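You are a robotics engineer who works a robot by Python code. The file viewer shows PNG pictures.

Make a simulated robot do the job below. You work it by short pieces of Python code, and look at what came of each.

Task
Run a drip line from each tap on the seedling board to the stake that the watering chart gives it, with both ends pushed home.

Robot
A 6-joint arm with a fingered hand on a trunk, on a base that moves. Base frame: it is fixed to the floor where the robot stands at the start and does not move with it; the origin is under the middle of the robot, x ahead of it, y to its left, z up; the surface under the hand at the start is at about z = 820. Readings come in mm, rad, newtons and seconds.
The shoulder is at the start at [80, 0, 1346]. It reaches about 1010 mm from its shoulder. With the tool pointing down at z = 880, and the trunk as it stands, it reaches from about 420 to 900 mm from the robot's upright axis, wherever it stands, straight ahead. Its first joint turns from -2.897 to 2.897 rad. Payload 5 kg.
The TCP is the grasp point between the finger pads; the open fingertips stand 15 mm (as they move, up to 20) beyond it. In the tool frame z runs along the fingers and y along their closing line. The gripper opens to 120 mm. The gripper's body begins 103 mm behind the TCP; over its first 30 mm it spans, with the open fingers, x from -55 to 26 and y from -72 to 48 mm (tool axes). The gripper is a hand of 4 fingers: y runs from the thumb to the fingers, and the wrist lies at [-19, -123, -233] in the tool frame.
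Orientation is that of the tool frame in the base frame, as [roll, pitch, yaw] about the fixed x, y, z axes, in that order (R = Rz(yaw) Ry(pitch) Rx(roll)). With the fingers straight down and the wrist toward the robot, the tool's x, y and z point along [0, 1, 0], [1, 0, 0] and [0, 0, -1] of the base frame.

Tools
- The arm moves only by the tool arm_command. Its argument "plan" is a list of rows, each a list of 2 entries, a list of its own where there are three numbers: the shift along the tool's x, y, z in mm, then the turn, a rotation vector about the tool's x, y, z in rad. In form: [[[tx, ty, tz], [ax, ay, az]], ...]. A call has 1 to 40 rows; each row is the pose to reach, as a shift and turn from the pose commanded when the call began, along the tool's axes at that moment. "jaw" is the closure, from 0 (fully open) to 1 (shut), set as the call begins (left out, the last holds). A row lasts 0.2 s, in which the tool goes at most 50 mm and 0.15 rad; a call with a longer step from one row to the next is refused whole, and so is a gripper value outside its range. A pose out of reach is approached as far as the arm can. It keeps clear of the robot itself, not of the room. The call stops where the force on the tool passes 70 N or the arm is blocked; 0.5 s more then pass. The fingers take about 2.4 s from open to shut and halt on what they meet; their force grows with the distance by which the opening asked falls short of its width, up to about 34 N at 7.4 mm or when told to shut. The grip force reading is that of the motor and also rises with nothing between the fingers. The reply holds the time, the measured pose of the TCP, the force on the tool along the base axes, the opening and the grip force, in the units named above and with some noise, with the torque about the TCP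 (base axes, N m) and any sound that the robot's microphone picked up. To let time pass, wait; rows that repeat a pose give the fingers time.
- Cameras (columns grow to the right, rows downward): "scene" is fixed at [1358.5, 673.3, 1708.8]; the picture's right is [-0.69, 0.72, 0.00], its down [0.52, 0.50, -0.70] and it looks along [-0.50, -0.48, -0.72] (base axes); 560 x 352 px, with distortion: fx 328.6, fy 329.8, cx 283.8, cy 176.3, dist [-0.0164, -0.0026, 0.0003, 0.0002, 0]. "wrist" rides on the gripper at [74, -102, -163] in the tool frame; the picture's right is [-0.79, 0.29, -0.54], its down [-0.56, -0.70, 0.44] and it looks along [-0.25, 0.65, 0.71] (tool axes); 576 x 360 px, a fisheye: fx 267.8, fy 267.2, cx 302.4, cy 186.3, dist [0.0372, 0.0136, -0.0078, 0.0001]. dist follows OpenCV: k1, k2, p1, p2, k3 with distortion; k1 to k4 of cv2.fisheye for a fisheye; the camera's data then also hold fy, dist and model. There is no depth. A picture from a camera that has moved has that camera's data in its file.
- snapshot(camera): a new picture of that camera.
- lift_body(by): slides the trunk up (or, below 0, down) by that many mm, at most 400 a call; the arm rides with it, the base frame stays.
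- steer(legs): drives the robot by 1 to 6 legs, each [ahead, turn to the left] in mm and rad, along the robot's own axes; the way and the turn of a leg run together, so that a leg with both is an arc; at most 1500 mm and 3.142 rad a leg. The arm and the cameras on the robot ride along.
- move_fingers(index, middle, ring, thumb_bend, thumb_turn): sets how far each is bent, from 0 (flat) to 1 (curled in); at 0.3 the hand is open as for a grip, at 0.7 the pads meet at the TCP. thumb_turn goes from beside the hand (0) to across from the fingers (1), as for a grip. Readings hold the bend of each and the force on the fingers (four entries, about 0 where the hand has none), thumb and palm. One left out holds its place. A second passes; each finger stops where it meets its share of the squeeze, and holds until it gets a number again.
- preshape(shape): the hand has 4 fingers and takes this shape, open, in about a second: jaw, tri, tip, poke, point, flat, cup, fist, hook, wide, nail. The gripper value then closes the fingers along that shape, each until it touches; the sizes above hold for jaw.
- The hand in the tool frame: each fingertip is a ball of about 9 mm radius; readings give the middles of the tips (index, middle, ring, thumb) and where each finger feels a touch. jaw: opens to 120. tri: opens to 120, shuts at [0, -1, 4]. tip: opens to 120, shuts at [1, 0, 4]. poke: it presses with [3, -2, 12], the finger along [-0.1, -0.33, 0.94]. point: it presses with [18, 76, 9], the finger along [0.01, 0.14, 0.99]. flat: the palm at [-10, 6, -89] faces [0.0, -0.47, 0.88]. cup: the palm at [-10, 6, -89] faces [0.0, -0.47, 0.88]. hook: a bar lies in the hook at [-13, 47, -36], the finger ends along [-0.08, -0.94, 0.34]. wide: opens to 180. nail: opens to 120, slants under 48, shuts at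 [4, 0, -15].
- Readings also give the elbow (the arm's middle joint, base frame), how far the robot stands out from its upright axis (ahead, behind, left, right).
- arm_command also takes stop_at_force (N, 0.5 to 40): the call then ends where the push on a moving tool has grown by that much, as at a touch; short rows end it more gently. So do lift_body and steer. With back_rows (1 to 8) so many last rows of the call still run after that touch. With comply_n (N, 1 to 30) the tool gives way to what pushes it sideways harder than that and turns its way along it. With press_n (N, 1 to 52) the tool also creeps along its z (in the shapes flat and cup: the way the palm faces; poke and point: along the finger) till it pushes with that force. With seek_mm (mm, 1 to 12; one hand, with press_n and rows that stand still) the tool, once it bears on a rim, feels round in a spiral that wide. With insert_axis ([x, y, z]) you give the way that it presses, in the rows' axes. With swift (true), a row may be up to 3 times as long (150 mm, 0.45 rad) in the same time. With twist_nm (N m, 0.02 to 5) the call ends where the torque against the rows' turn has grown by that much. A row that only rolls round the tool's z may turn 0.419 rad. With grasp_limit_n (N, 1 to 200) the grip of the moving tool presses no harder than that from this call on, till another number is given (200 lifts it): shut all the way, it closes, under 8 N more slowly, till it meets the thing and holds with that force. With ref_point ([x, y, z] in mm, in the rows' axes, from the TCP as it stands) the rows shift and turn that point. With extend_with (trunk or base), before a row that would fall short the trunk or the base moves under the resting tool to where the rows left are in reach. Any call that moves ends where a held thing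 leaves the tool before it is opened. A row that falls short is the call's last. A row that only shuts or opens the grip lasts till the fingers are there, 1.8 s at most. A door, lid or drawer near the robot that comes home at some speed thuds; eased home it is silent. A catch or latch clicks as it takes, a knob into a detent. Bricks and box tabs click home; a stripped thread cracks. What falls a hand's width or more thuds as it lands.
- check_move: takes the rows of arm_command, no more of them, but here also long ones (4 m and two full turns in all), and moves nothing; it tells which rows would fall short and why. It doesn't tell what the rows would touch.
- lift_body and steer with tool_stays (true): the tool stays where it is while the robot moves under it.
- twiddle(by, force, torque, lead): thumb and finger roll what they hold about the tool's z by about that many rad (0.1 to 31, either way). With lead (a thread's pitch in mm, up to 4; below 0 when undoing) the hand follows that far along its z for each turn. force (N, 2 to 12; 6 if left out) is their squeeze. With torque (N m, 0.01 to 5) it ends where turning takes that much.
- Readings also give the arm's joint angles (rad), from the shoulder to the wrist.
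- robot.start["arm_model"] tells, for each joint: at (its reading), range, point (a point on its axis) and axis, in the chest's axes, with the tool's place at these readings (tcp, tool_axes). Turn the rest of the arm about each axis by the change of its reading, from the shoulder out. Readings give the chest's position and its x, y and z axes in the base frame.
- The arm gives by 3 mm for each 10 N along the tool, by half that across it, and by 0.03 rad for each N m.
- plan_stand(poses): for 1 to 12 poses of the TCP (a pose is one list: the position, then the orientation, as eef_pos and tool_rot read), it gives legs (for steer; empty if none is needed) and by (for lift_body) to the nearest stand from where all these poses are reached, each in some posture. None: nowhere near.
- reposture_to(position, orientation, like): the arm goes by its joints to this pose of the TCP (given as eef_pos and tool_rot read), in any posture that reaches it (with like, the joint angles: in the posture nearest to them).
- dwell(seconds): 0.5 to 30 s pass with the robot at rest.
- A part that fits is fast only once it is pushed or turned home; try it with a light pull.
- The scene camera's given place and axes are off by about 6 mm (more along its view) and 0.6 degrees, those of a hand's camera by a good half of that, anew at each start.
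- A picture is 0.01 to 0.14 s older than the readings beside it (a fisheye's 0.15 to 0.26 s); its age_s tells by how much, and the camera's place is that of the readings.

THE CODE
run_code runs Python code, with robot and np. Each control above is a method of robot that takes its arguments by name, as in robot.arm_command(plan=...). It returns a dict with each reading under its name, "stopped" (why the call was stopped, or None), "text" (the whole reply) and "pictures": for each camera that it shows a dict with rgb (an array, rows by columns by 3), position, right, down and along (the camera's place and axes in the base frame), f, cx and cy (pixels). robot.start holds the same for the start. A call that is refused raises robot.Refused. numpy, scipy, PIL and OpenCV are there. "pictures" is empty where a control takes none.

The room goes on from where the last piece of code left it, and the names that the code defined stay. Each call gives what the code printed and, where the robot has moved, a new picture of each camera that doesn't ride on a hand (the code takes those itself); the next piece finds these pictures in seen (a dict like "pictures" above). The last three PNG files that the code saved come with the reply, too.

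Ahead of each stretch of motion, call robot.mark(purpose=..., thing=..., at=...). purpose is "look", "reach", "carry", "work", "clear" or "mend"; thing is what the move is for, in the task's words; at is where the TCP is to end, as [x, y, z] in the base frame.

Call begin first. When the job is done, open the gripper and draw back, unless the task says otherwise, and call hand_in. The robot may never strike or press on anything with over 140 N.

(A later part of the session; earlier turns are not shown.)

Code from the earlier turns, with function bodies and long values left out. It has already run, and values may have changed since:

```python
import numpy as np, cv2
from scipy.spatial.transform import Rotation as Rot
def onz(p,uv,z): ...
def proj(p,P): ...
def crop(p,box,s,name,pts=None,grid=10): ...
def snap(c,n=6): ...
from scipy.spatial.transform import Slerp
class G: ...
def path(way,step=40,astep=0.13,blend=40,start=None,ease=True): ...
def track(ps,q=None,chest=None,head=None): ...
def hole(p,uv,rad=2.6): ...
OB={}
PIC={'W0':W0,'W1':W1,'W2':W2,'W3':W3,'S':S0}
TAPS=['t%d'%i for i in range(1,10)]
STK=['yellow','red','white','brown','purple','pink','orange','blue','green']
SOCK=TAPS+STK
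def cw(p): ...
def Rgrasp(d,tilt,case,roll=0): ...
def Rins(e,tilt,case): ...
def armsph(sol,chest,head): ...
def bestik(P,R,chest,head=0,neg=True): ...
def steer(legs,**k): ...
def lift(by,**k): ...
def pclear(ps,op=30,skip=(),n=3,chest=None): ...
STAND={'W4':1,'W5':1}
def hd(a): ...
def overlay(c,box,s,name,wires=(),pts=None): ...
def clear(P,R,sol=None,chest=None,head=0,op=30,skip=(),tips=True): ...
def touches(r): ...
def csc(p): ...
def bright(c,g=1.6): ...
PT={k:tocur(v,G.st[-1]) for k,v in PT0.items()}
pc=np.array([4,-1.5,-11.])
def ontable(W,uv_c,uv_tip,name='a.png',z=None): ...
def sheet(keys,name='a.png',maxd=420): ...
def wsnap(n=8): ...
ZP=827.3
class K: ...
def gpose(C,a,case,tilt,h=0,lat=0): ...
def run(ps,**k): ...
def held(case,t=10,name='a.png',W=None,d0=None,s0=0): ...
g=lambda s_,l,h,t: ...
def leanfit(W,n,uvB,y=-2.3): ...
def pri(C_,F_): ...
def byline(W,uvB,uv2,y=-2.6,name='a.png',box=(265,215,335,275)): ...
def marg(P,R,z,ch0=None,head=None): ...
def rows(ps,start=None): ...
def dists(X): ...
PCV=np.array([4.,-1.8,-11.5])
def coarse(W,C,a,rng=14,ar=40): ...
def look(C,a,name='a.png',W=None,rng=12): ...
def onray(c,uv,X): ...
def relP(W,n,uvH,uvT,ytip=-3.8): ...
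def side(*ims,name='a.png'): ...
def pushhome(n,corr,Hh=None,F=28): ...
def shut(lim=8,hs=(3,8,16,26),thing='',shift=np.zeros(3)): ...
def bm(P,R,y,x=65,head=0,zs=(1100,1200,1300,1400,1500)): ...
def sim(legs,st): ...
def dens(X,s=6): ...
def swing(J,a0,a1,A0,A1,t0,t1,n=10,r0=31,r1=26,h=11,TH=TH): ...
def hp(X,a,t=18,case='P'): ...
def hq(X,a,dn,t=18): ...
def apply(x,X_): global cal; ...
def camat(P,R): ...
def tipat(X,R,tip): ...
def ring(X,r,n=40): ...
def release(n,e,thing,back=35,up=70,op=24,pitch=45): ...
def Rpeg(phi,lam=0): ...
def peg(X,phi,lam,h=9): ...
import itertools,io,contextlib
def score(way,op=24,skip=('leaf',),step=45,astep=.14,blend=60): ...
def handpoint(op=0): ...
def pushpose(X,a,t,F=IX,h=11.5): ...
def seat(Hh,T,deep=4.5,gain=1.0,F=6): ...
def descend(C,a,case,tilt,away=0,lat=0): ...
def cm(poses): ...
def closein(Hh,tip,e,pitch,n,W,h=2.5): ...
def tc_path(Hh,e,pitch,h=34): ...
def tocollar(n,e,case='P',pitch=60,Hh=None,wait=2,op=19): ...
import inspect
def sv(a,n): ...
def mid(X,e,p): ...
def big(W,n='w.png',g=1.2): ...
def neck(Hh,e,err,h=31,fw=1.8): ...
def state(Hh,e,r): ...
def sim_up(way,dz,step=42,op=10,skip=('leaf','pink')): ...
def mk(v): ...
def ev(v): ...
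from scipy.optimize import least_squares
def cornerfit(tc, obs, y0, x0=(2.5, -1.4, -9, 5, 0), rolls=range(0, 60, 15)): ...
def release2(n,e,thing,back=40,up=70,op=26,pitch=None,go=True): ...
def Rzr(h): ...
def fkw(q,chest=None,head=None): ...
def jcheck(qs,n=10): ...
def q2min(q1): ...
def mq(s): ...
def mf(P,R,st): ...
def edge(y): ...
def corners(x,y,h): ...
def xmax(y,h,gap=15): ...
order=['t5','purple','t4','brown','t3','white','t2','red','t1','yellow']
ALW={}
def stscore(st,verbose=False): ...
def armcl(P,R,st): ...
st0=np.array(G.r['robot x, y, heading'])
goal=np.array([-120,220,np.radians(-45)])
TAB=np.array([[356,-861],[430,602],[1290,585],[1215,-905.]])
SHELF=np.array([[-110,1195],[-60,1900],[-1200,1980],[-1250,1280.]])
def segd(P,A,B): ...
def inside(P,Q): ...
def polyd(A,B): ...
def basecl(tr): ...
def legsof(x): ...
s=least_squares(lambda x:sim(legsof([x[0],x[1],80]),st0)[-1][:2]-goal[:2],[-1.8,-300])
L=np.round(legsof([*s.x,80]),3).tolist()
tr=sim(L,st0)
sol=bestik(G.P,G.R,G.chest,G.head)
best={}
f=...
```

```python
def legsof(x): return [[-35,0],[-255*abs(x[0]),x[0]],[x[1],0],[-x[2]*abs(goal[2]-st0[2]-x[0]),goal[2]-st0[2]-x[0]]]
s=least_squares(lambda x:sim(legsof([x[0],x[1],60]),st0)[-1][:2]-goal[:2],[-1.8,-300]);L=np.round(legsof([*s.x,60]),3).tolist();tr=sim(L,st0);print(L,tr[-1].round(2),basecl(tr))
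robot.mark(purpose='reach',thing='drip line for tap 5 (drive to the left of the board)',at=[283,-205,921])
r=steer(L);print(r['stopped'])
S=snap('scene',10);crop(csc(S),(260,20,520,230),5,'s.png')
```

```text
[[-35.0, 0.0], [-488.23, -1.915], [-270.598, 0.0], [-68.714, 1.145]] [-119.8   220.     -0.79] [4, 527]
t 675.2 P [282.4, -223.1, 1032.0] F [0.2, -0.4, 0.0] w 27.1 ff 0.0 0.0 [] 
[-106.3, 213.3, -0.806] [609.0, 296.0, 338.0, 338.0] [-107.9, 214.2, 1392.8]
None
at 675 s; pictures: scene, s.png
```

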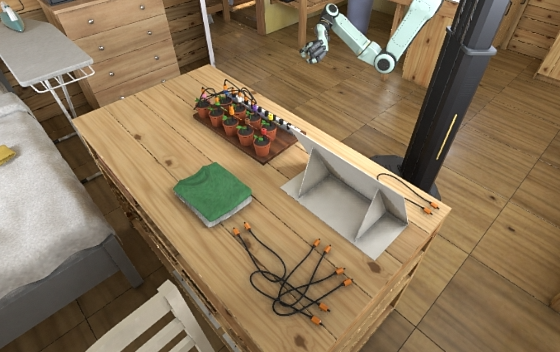

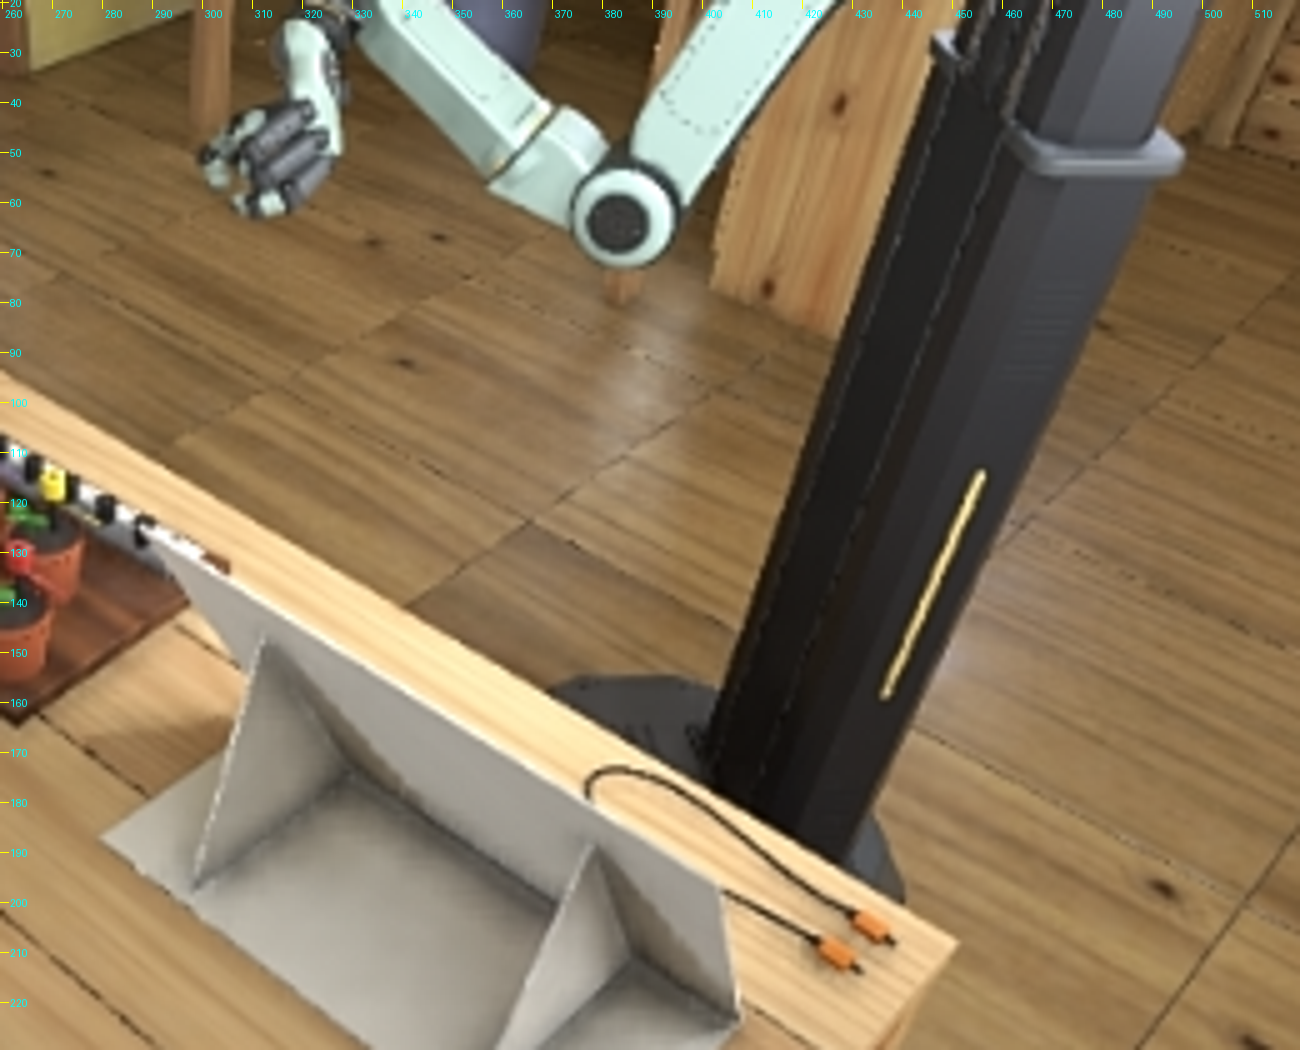

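```python
W3a=wsnap(12)
r=lift(-112)
W3b=wsnap(12);big(W3a,'a.png',1.1)
c=cw(W3a);u=proj(c,np.array([PT[n] for n in order]));print(dict(zip(order,u.round(1).tolist())))
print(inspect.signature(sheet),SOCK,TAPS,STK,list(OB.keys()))
```

```text
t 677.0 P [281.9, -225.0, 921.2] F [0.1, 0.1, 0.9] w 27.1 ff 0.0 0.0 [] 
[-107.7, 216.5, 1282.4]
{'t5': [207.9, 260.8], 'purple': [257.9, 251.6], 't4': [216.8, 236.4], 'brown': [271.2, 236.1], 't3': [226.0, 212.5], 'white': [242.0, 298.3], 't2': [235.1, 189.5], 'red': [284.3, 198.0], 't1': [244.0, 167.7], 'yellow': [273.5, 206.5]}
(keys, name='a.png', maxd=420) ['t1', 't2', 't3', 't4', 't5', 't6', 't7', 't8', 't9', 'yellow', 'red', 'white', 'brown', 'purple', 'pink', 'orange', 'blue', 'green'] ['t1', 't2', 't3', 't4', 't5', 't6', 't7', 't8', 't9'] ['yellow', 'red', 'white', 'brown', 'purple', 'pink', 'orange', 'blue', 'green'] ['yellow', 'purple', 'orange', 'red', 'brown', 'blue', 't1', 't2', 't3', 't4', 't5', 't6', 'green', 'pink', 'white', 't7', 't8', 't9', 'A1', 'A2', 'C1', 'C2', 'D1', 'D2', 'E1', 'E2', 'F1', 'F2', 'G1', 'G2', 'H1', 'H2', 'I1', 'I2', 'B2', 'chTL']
at 677 s; pictures: scene, a.png
```

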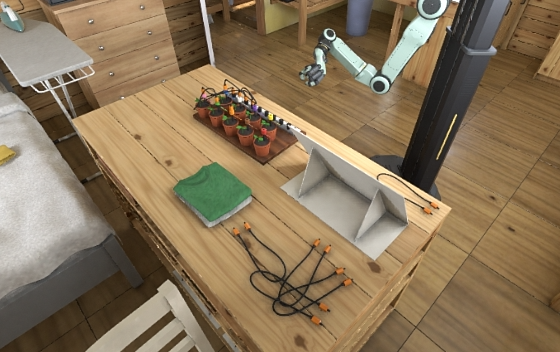

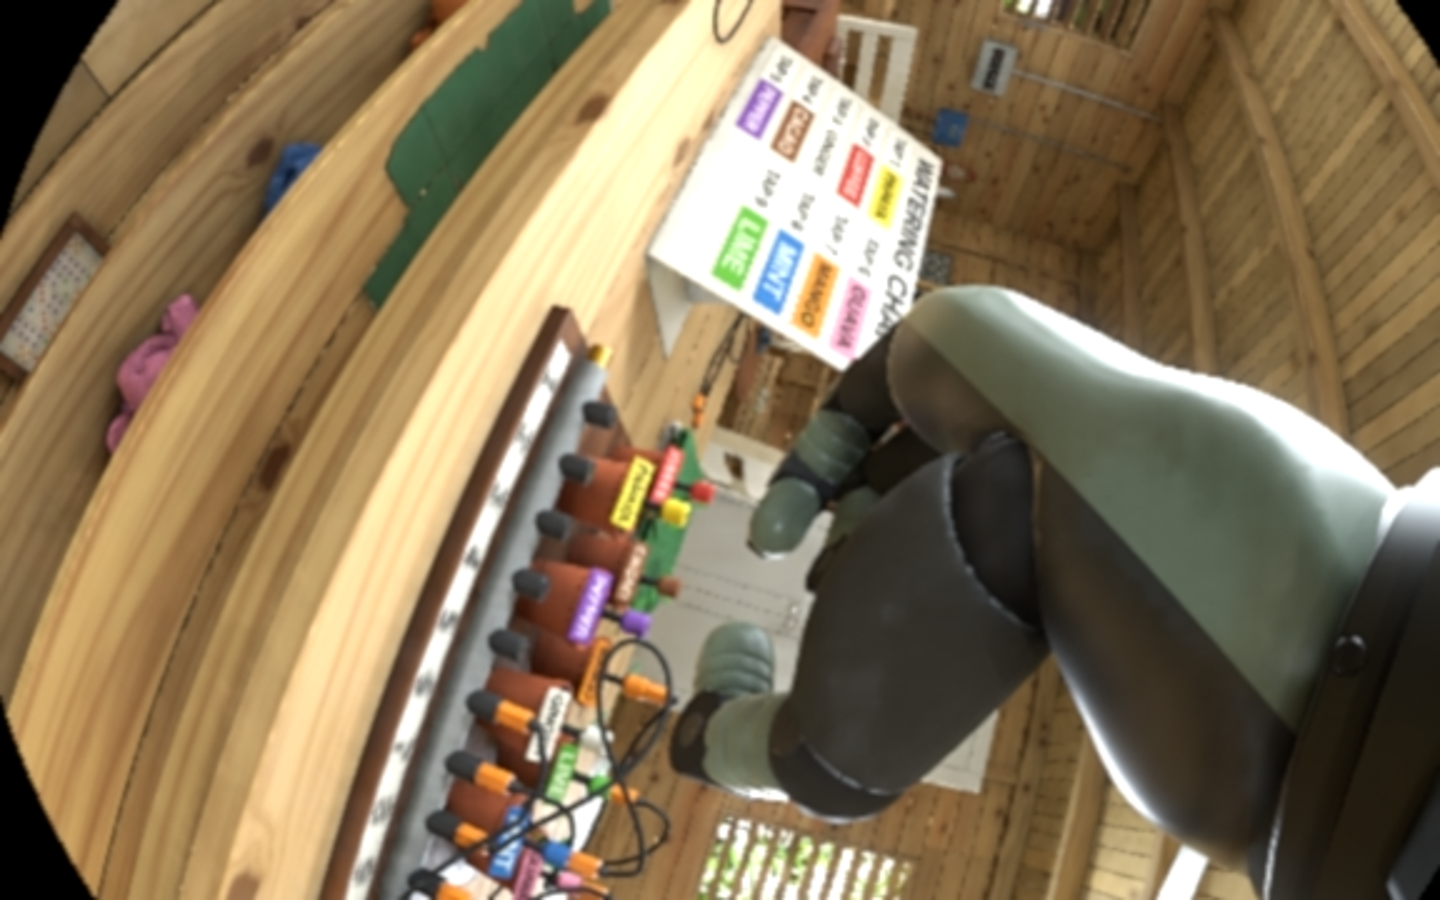

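```python
def showreg(W,names,name='a.png',g=1.5,pad=14,s=None):
    c=cw(W);u=proj(c,np.array([PT[n] for n in names]));ok=(u[:,0]>3)&(u[:,0]<573)&(u[:,1]>3)&(u[:,1]<357);v=u[ok]
    box=(max(0,int(v[:,0].min())-pad),max(0,int(v[:,1].min())-pad),min(576,int(v[:,0].max())+pad),min(360,int(v[:,1].max())+pad));s=s or int(min(1400/(box[2]-box[0]),1300/(box[3]-box[1])))
    overlay(cw(bright(W,g)),box,s,name,[np.array([[PT[n]+r_*hd(a),PT[n]+r_*hd(a+30)] for a in range(0,360,30)]) for n,o in zip(names,ok) if o for r_ in([9.] if n[0]=='t' else [10.])]);print({n:x for n,x,o in zip(names,u.round(1).tolist(),ok) if o})
showreg(W3a,order,g=1.8)
```

```text
{'t5': [207.9, 260.8], 'purple': [257.9, 251.6], 't4': [216.8, 236.4], 'brown': [271.2, 236.1], 't3': [226.0, 212.5], 'white': [242.0, 298.3], 't2': [235.1, 189.5], 'red': [284.3, 198.0], 't1': [244.0, 167.7], 'yellow': [273.5, 206.5]}
at 677 s; pictures: a.png
```

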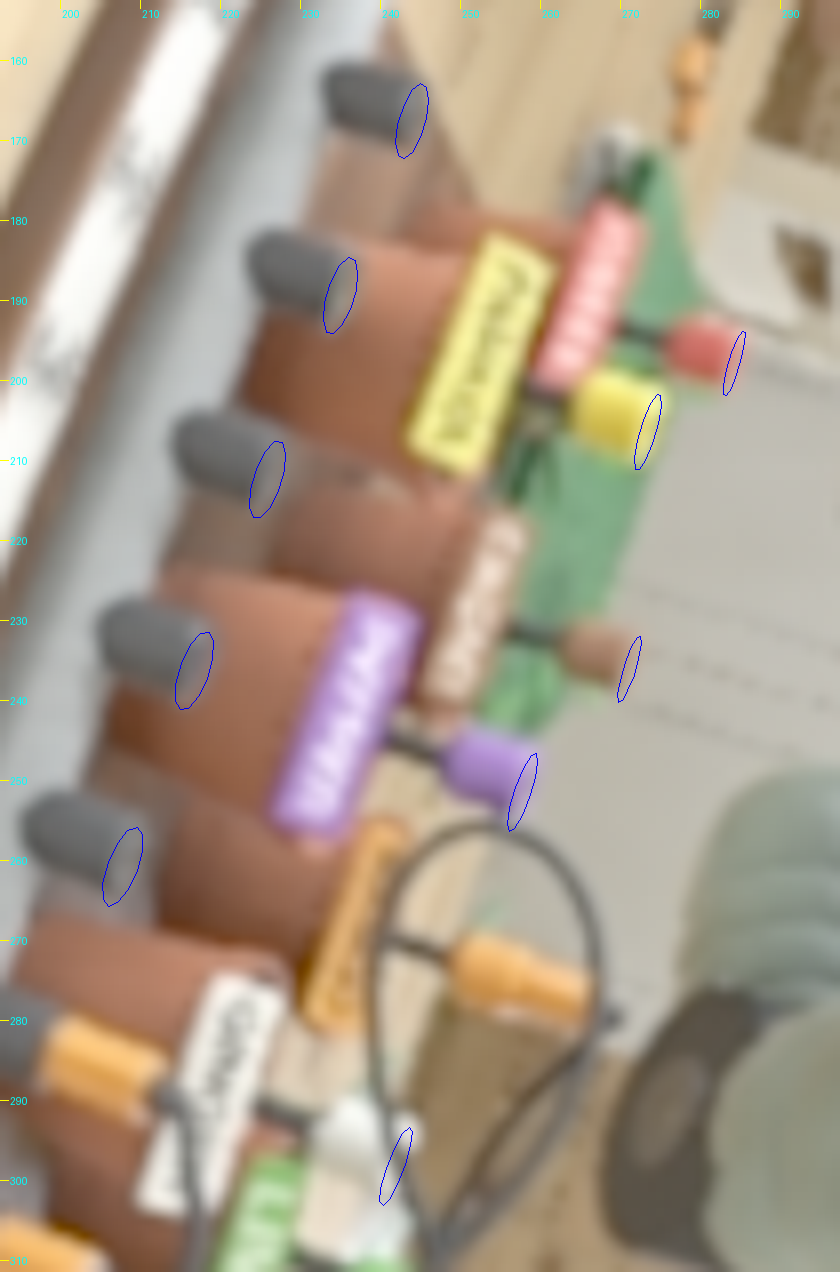

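```python
def sc2(way,op=26,skip=('leaf',),step=45,astep=.14,blend=60,q=False):
    ps=path(way,step,astep,blend);o=track(ps)
    if any(s is None for s in o): print('no ik');return None
    with contextlib.redirect_stdout(io.StringIO()): b=pclear(ps,op,skip)
    Q=np.array([s[0] for s in o])
    print('rows',len(ps),'marg %.2f'%min(mq(s) for s in o),'maxdq %.2f'%np.abs(np.diff(np.r_[[G.q],Q],axis=0)).max(),b[:2],cm(ps[:40])[:70]);return ps
C2=np.array([515,550,ZP]);a2=88
ps=sc2([hq([380,60,990],130,35),hq([470,400,960],95,5),gpose(C2,a2,'P',18,70,6),gpose(C2,a2,'P',18,30,6)])
```

```text
rows 21 marg -0.07 maxdq 0.23 [(44.8, 'table', 'hand', 20), (53.8, 'chart', 'hand', 20)] row 7, 8, 9, 10 (row 7: joint 5 at its end (1 is at the shoulder); sho
at 677 s; pictures: scene
```

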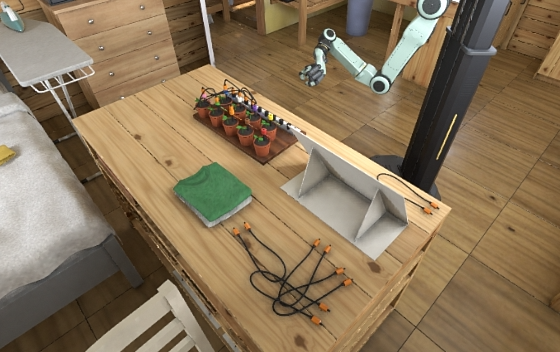

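```python
from scipy.interpolate import CubicSpline,PchipInterpolator
def jpath(way,step=45,astep=.135,q0=None,start=None):
    P0,R0=start or (G.cP,G.cR);poses=[(P0,R0)]+list(way);Q=[];q=np.array(G.q if q0 is None else q0)
    for P,R in poses:
        s=track([(P,R)],q=q)[0]
        if s is None: return None
        q=np.array(s[0]);Q.append(q)
    Q=np.array(Q);t=np.r_[0,np.cumsum([np.sqrt(max(np.linalg.norm(a[0]-b[0])/step,Rot.from_matrix(a[1].T@b[1]).magnitude()/astep,.3)) for a,b in zip(poses,poses[1:])])]
    f=PchipInterpolator(t,Q) if len(Q)>2 else (lambda u:Q[0]+np.outer(u,Q[1]-Q[0])/t[-1]);u=np.linspace(0,t[-1],160);D=[fkw(x) for x in f(u)]
    ds=np.r_[0,np.cumsum([max(np.linalg.norm(a[0]-b[0])/step,Rot.from_matrix(a[1].T@b[1]).magnitude()/astep) for a,b in zip(D,D[1:])])];L=ds[-1]
    n=int(np.ceil(L))+2;w=np.ones(n);w[0]=.5;w[-1]=.3;w[-2]=.7 if n>3 else w[-2];s_=np.cumsum(w)/w.sum()*L
    ps=[fkw(x) for x in f(np.interp(s_,ds,u))];ps[-1]=poses[-1];return ps
def chk2(ps,op=26,skip=('leaf',),n=2):
    if ps is None: print('no ik');return None
    o=track(ps)
    with contextlib.redirect_stdout(io.StringIO()): b=pclear(ps,op,skip)
    Q=np.array([s[0] for s in o]);t=cm(ps[:40])
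    print('rows',len(ps),'marg %.2f'%min(mq(s) for s in o),'maxdq %.2f'%np.abs(np.diff(np.r_[[G.q],Q],axis=0)).max(),b[:n],t[:70]);return ps if t=='ok' else None
ps=chk2(jpath([gpose(C2,a2,'P',18,95,6),gpose(C2,a2,'P',18,30,6)]))
print(np.array([p[0] for p in ps]).round()[::2])
```

```text
rows 24 marg 0.16 maxdq 0.17 [(43.3, 'chart', 'hand', 13), (44.8, 'table', 'hand', 23)] ok
[[ 296. -217.  917.]
 [ 351. -175.  901.]
 [ 404. -118.  889.]
 [ 451.  -47.  884.]
 [ 487.   30.  884.]
 [ 513.  111.  887.]
 [ 530.  195.  891.]
 [ 537.  279.  896.]
 [ 535.  364.  903.]
 [ 524.  449.  909.]
 [ 509.  532.  913.]
 [ 513.  551.  858.]]
at 677 s; pictures: scene
```

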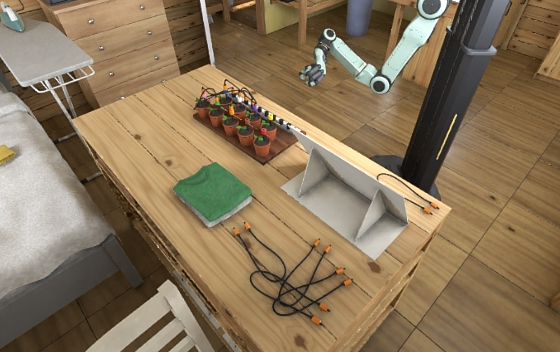

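```python
robot.mark(purpose='reach',thing='drip line for tap 5 (first plug)',at=gpose(C2,a2,'P',18)[0].round().tolist())
r=run(ps+[ps[-1]],jaw=1-26/120);W=wsnap(10);K.W=W;big(W,g=1.0);crop(bright(W,1.0),(230,170,350,310),7,'a.png');print(proj(cw(W),np.array([C2,[476,556,ZP]])))
```

```text
t 682.2 P [512.6, 550.2, 845.8] F [0.4, -0.4, -0.4] w 27.1 ff 0.1 0.0 [] 
[[291.93 251.58]
 [270.14 292.78]]
at 682 s; pictures: scene, w.png, a.png
```

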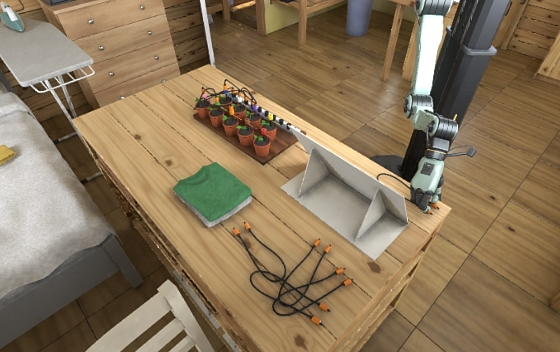

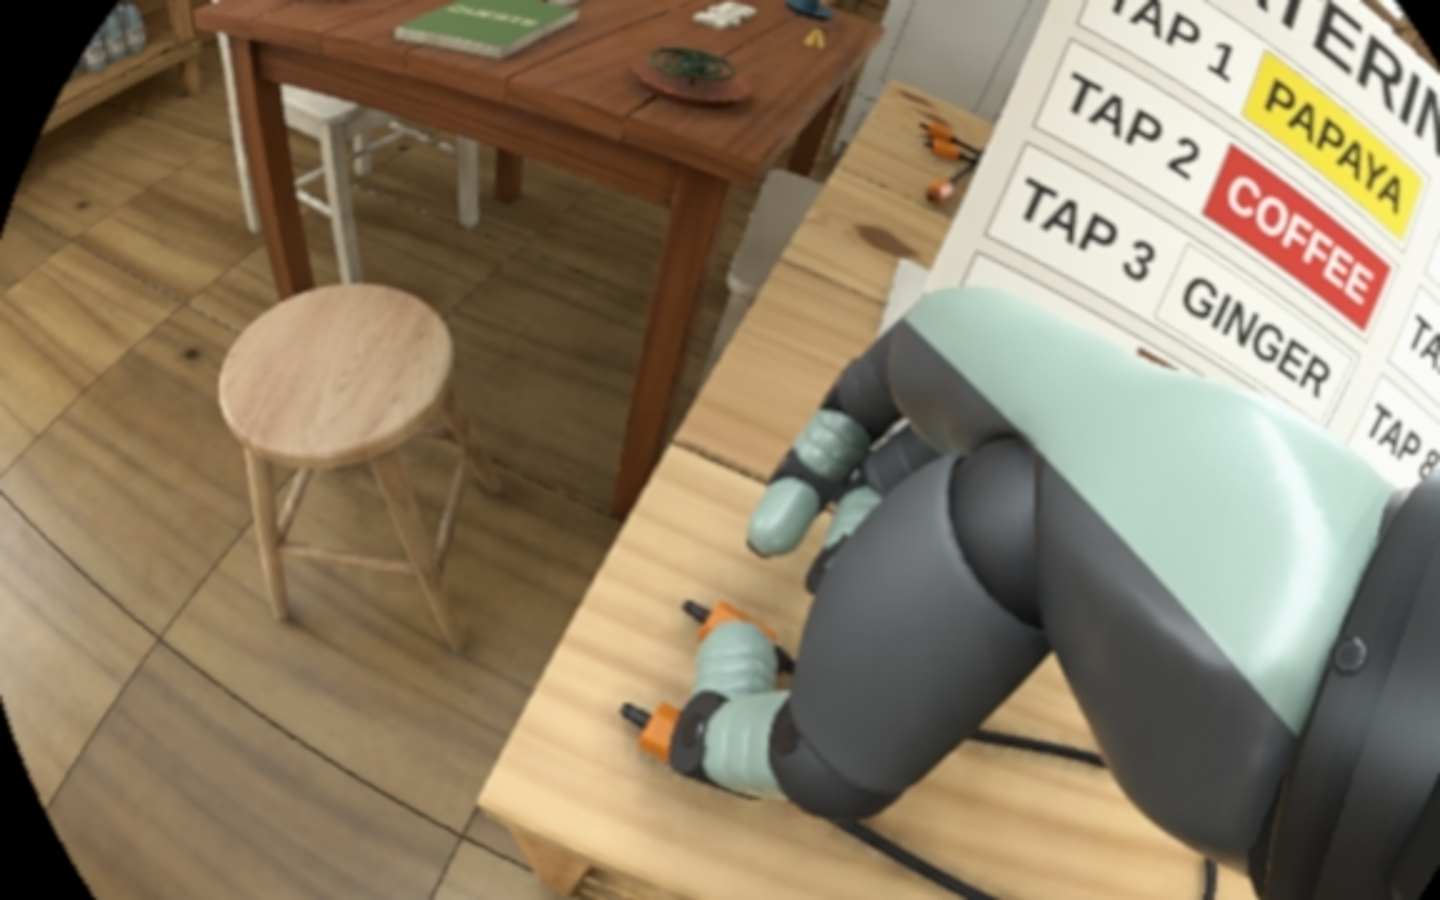

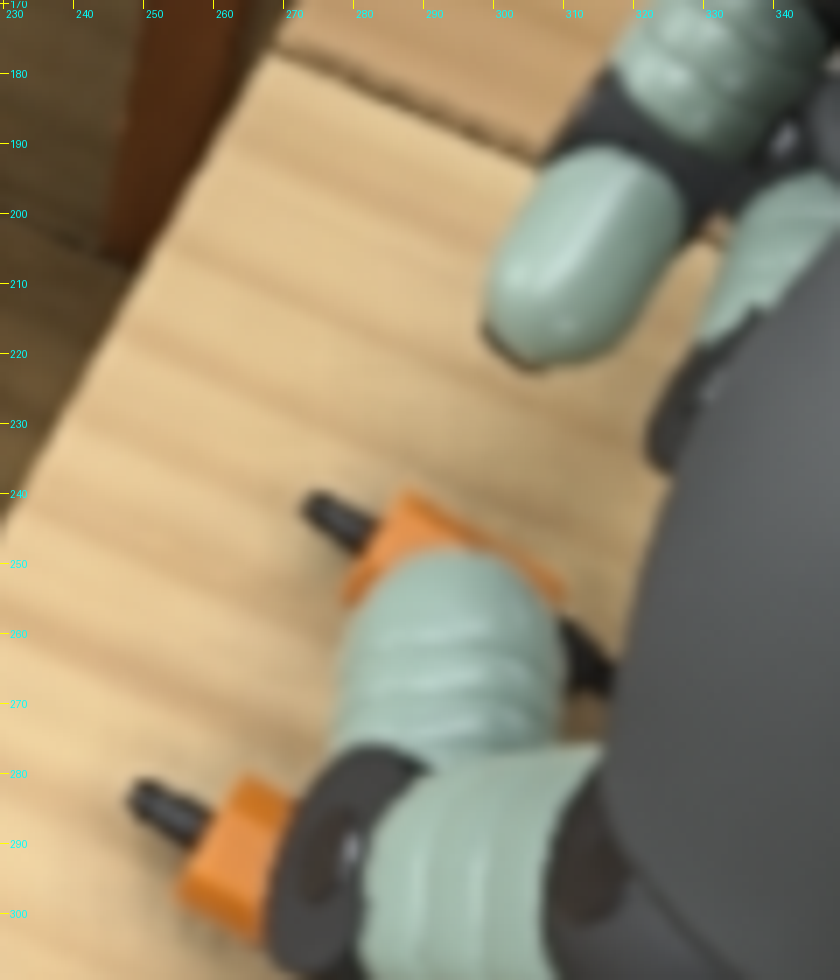

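```python
WA=W;c=cw(W)
for nm,uv in dict(st1=(283,618),st2=(460,650),st3=(497,492),dleg=(622,515),dleg_far=(507,200),chair=(470,225)).items(): print(nm,onz(c,np.array(uv)/2.5,0).round())
for z in(450,600): print(z,[onz(c,np.array(uv)/2.5,z).round().tolist() for uv in((220,385),(337,372),(452,350),(320,460),(350,285))])
print([onz(c,np.array(uv)/2.5,760).round().tolist() for uv in((755,168),(197,15),(880,30))],onz(c,np.array((480,803))/2.5,820.5).round())
T=onz(c,(273,241),ZP);B=onz(c,(316,265.5),ZP);a2=np.degrees(np.arctan2(*(T-B)[1::-1]));C2=T-20.5*hd(a2);print(C2,a2,onz(c,(248,283),ZP))
C2,a2=ontable(W,proj(c,C2),proj(c,T),'a.png')
```

```text
st1 [ 638. 1152.    0.]
st2 [724. 859.  -0.]
st3 [1019.  943.    0.]
dleg [1074.  717.   -0.]
dleg_far [1885. 1418.    0.]
chair [1724. 1436.    0.]
450 [[732.0, 1152.0, 450.0], [814.0, 1031.0, 450.0], [909.0, 928.0, 450.0], [703.0, 968.0, 450.0], [950.0, 1120.0, 450.0]]
600 [[649.0, 999.0, 600.0], [710.0, 910.0, 600.0], [780.0, 834.0, 600.0], [628.0, 864.0, 600.0], [810.0, 976.0, 600.0]]
[[967.0, 644.0, 760.0], [1015.0, 1425.0, 760.0], [1748.0, 606.0, 760.0]] [436. 601. 820.]
[514.16 547.25 827.3 ] 79.15616029040098 [477.13 573.83 827.3 ]
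cost 0.088 [513.41 547.42 827.29] heading 75.9 slope -0.03
at 682 s; pictures: a.png
```

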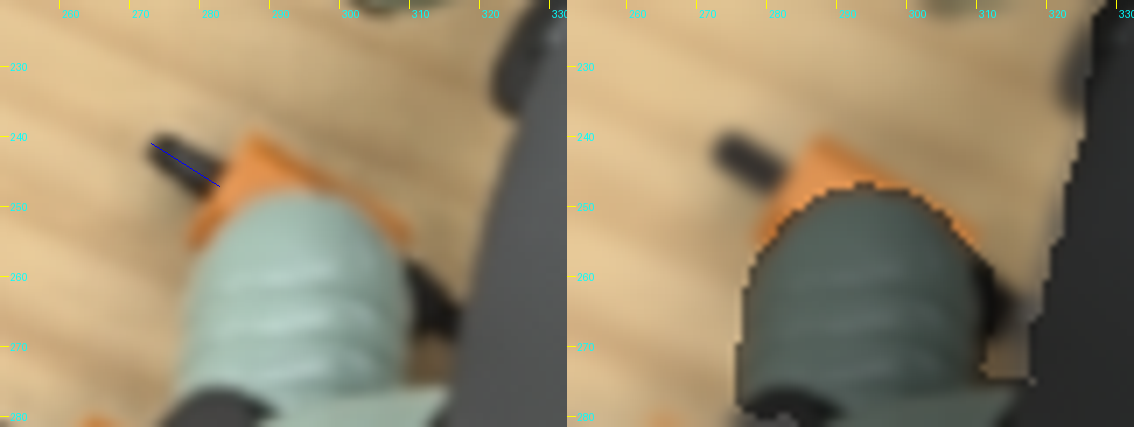

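```python
descend(C2,78,'P',18,away=-1)
```

```text
Traceback (most recent call last):
  File "code419", line 1, in <module>
    descend(C2,78,'P',18,away=-1)
    ~~~~~~~^^^^^^^^^^^^^^^^^^^^^^
  File "code284", line 7, in descend
    r=run([f(*x) for x in seq],stop_at_force=3.5);dz=(G.P-f(0,0)[0])[2]
  File "code128", line 4, in run
    c=ps[i:i+40];r=robot.arm_command(plan=rows(c),**k);upd(r)
                   ~~~~~~~~~~~~~~~~~^^^^^^^^^^^^^^^^^^
Refused: row 1 steps farther than a row can; nothing moved
at 682 s; pictures: scene
```

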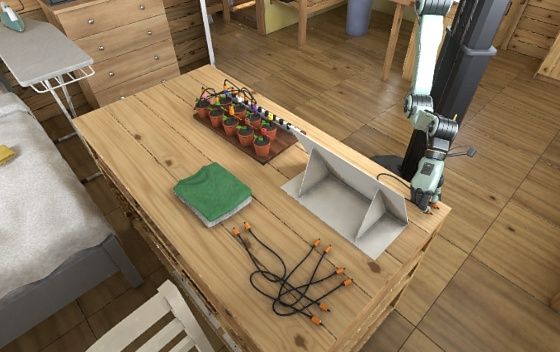

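```python
def descend(C,a,case,tilt,away=0,lat=0):
    R=Rgrasp(a,tilt,case);off=np.r_[(G.cP-G.P)[:2],0]*0.5
    f=lambda h,l:(gpose(C,a,case,tilt,h,l*away+lat)[0]+off,R);h0=(G.P-f(0,0)[0])[2]
    if away: seq=[(20,6),(14,6),(9,6),(9,12),(9,18),(5,18),(2,18),(-1,18),(-4,18),(-7,18)]
    else: seq=[(h,0) for h in(20,14,9,5,2,-1,-4,-7)]
    seq=[x for x in seq if x[0]<h0-2 or x[1]>7];ps=[f(*x) for x in seq]
    n=int(np.ceil(max(Rot.from_matrix(G.cR.T@R).magnitude()/.13,np.linalg.norm(ps[0][0]-G.cP)/30)))
    if n>1:
        sl=Slerp([0,1],Rot.from_matrix([G.cR,R]));X0=G.cP+G.cR@PCV;X1=ps[0][0]+R@PCV
        run([(X0+(X1-X0)*t-sl(t).as_matrix()@PCV,sl(t).as_matrix()) for t in np.arange(1,n)/n]) if 0 else None
        ps=[(X0+(X1-X0)*t-sl(t).as_matrix()@PCV,sl(t).as_matrix()) for t in np.arange(1,n)/n]+ps
    r=run(ps,stop_at_force=3.5);dz=(G.P-f(0,0)[0])[2]
    print('touch',[None if t is None else t.round(1) for t in touches(r)],'dz %.1f'%dz)
    W=wsnap(6);K.W=W;crop(bright(W,1.2),(250,180,350,280),8,'w.png');return dz
descend(C2,78,'P',18,away=-1)
```

```text
t 685.3 P [533.9, 543.9, 814.1] F [0.1, 0.3, 0.9] w 27.0 ff 1.1 0.0 ['touch: [[-1.6, 16.0, -7.0], -, -, -]'] stopped in row 11: the force on the tool changed by as much as was ask
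touch [array([548.8, 536.9, 820.2]), None, None, None] dz -1.0
at 685 s; pictures: scene, w.png
```

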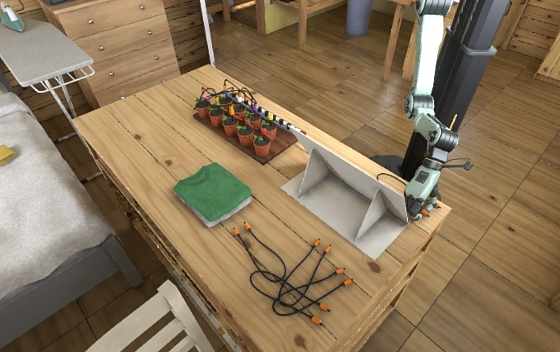

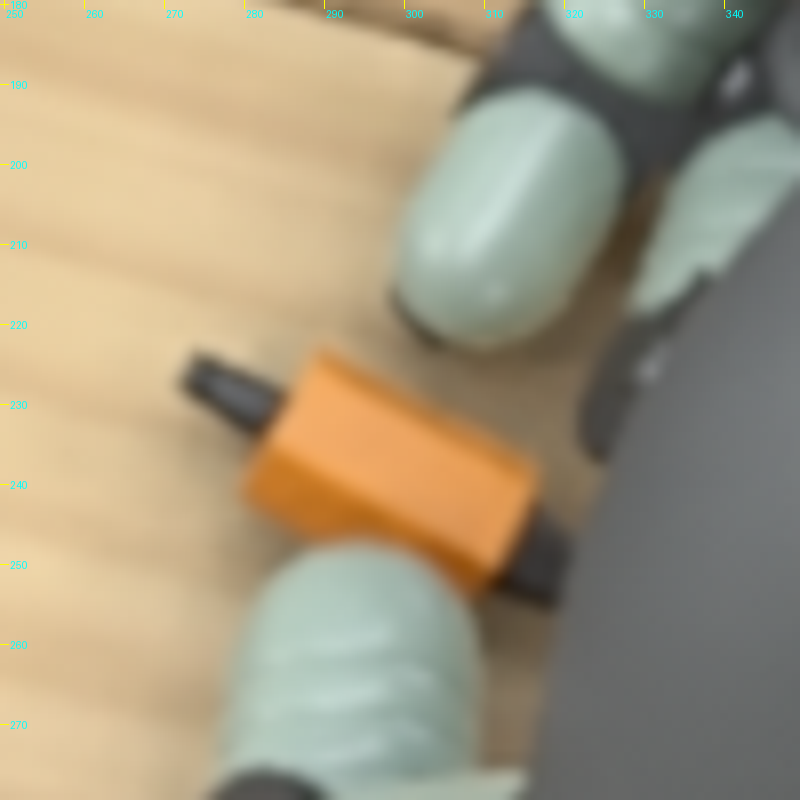

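```python
r=shut(8,(3,8,16,30),'drip line for tap 5 (first plug)')
W=wsnap(10);K.W=W;crop(bright(W,1.1),(260,200,340,275),9,'w.png');held('P',18,W=W);K.tip0=K.tip.copy()
```

```text
t 686.5 P [532.4, 543.7, 814.5] F [-0.8, 0.7, 3.8] w 27.0 ff 0.4 2.9 ['mean force: [0.21, 0.37, 2.18]', 'touch: [[-2.6, 16.4, -7.4], -, -, [-2.4, -18.4, -7.5]]'] 
t 687.8 P [532.3, 543.6, 813.7] F [-0.4, 0.4, 1.8] w 11.1 ff 3.2 4.6 ['mean force: [-0.35, 0.41, 2.85]', 'touch: [[5.0, 5.6, -15.7], -, -, [0.7, -10.2, -15.3]]'] 
t 689.0 P [531.9, 543.2, 844.2] F [-0.3, 0.5, -0.4] w 8.9 ff 2.6 2.6 ['touch: [[5.5, 4.5, -14.2], -, -, [2.7, -8.3, -16.5]]'] 
cost 0.110 C [  5.04  -1.84 -10.88] d [0.97 0.01 0.25] tilt 14.3 yaw 0.8 tip [24.91 -1.55 -5.83] pinch along -0.0 off [-0.21 -0.81  0.89]
at 689 s; pictures: scene, w.png, a.png
```

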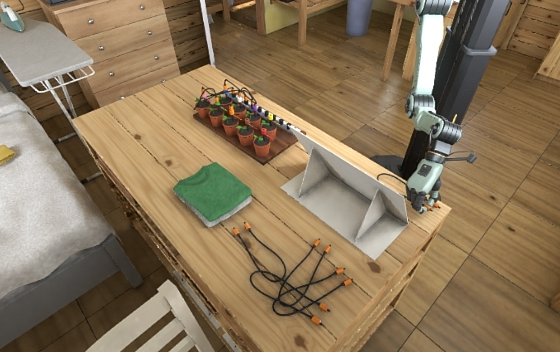

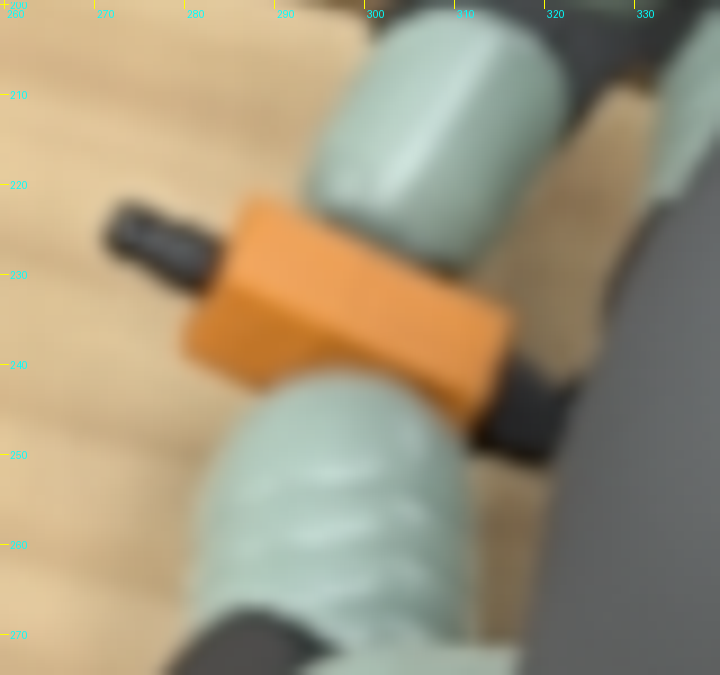

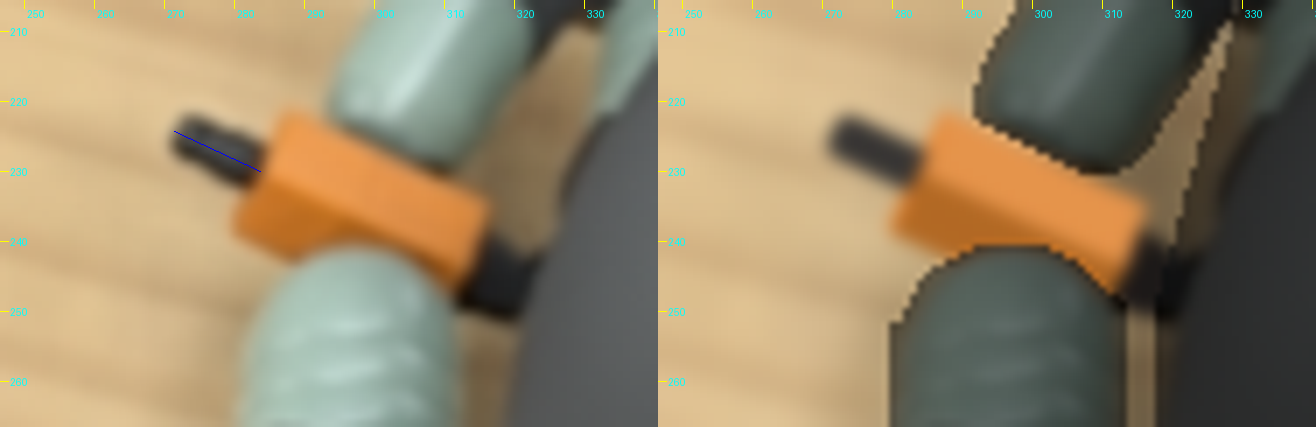

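```python
tip=K.tip.copy();e,pitch=-45,15;Hh=PT['t5']
way=[hq([512,480,915],85,15),hq([470,150,960],110,45),hq([478,-150,975],130,62)]
ps=chk2(jpath(way,step=38),10);print(np.array([p[0] for p in ps]).round()[::2].tolist())
robot.mark(purpose='carry',thing='drip line plug to tap 5',at=tipat(Hh+[0,0,17],Rins(e,pitch,'P'),tip)[0].round().tolist())
r=run(ps+[ps[-1]]);W3c=W=wsnap(12);showreg(W,order,g=1.4);big(W,g=1.1)
```

```text
rows 22 marg 0.22 maxdq 0.16 [(49.7, 'chart', 'hand', 0), (57.8, 'table', 'hand', 0)] ok
[[530.0, 531.0, 856.0], [514.0, 478.0, 901.0], [511.0, 414.0, 930.0], [505.0, 343.0, 940.0], [494.0, 272.0, 946.0], [481.0, 201.0, 950.0], [475.0, 130.0, 952.0], [477.0, 58.0, 953.0], [483.0, -14.0, 957.0], [488.0, -86.0, 962.0], [487.0, -146.0, 968.0]]
t 693.8 P [486.7, -156.6, 971.5] F [-0.1, -0.9, -0.6] w 5.8 ff 3.5 3.5 ['touch: [[5.3, 5.2, -13.7], -, -, [3.3, -9.0, -15.9]]'] 
{'t5': [230.1, 311.7], 'purple': [304.7, 263.4], 't4': [227.9, 276.5], 'brown': [325.4, 212.6], 't3': [226.3, 236.9], 'white': [301.9, 328.0], 't2': [225.8, 194.0], 'red': [328.2, 147.1], 't1': [226.4, 149.1], 'yellow': [307.8, 185.3]}
at 694 s; pictures: scene, a.png, w.png
```

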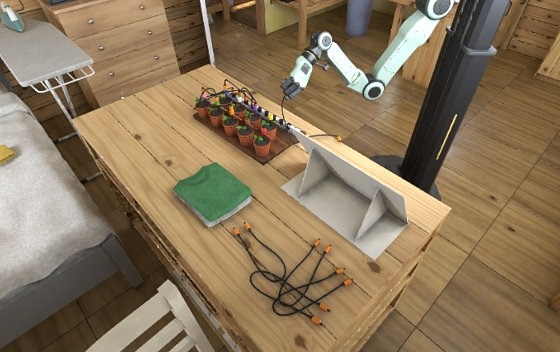

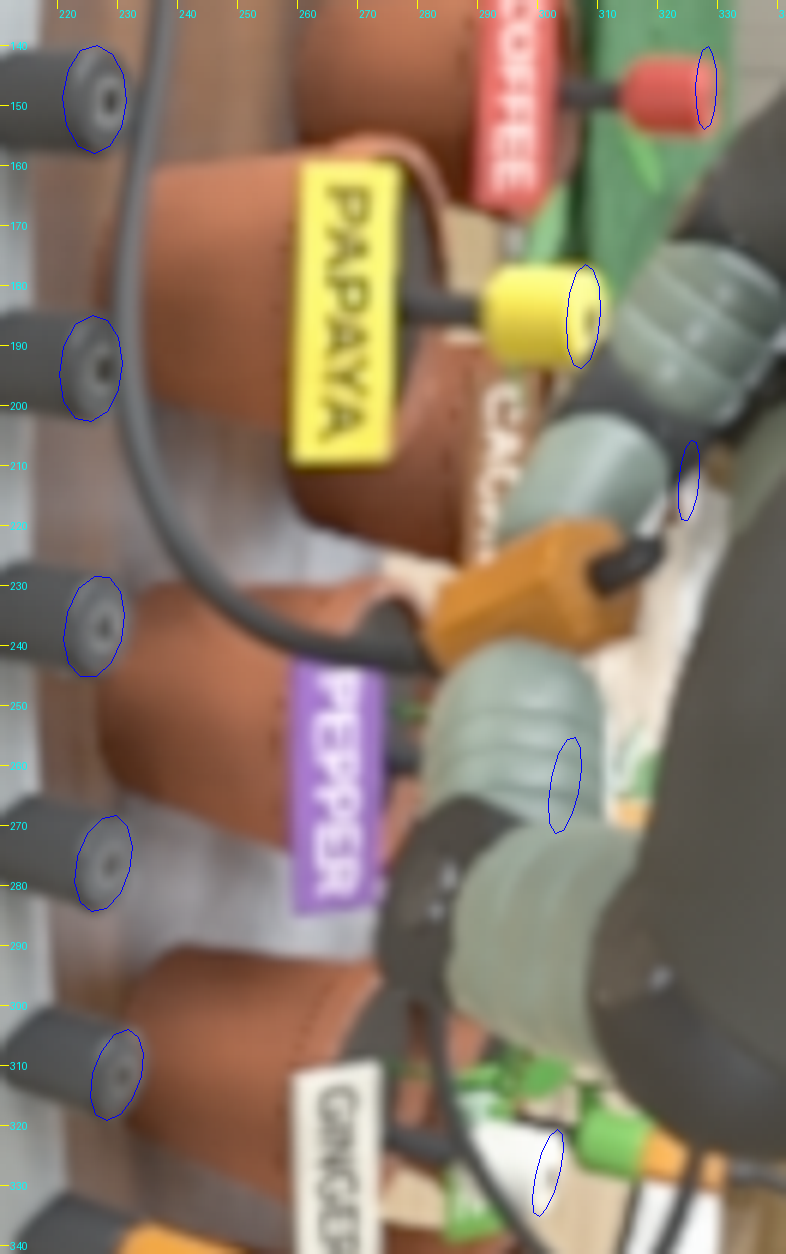

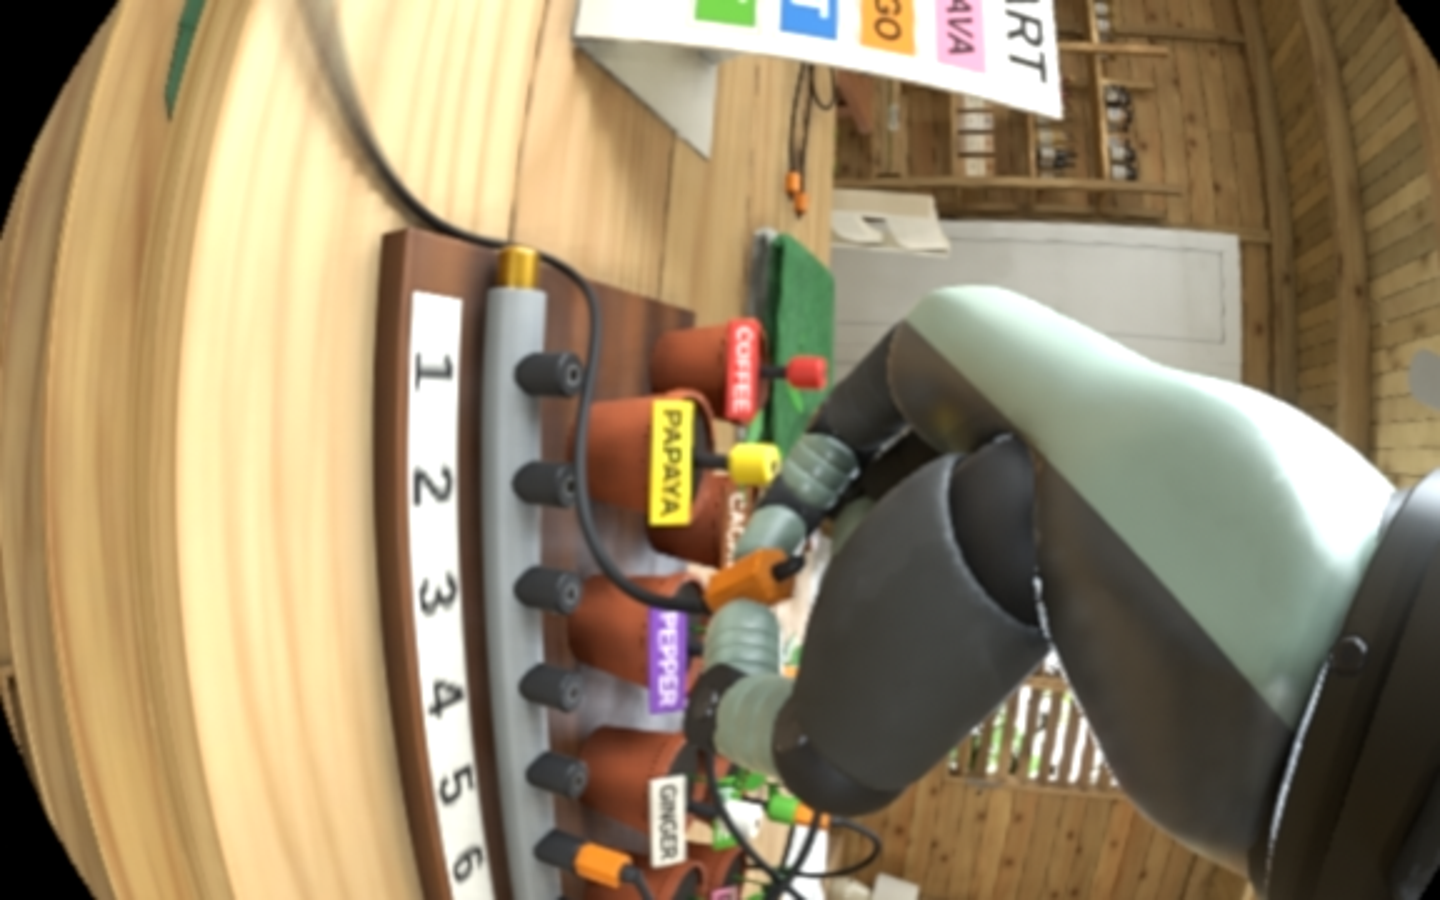

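```python
S=snap('scene',16);cS=csc(S);crop(cS,(270,80,370,170),11,'s.png');print(onz(cS,(338,139),ZP))
PIC['m3c']=W3c;STAND['m3c']=3
for n in('t1','t2','t3','t4','t5'):
    u=proj(cw(W3c),PT[n])+[2,0];v=hole(W3c,u,2.2);print(n,u.round(1),np.round(v,1))
crop(bright(W3c,1.8),(215,140,240,320),7,'a.png')
```

```text
[405.34  90.42 827.3 ]
t1 [228.4 149.1] [229.  149.4]
t2 [227.8 194. ] [228.2 194.1]
t3 [228.3 236.9] [227.9 237.3]
t4 [229.9 276.5] [229.1 276.7]
t5 [232.1 311.7] [230.9 311.9]
at 695 s; pictures: s.png, a.png
```

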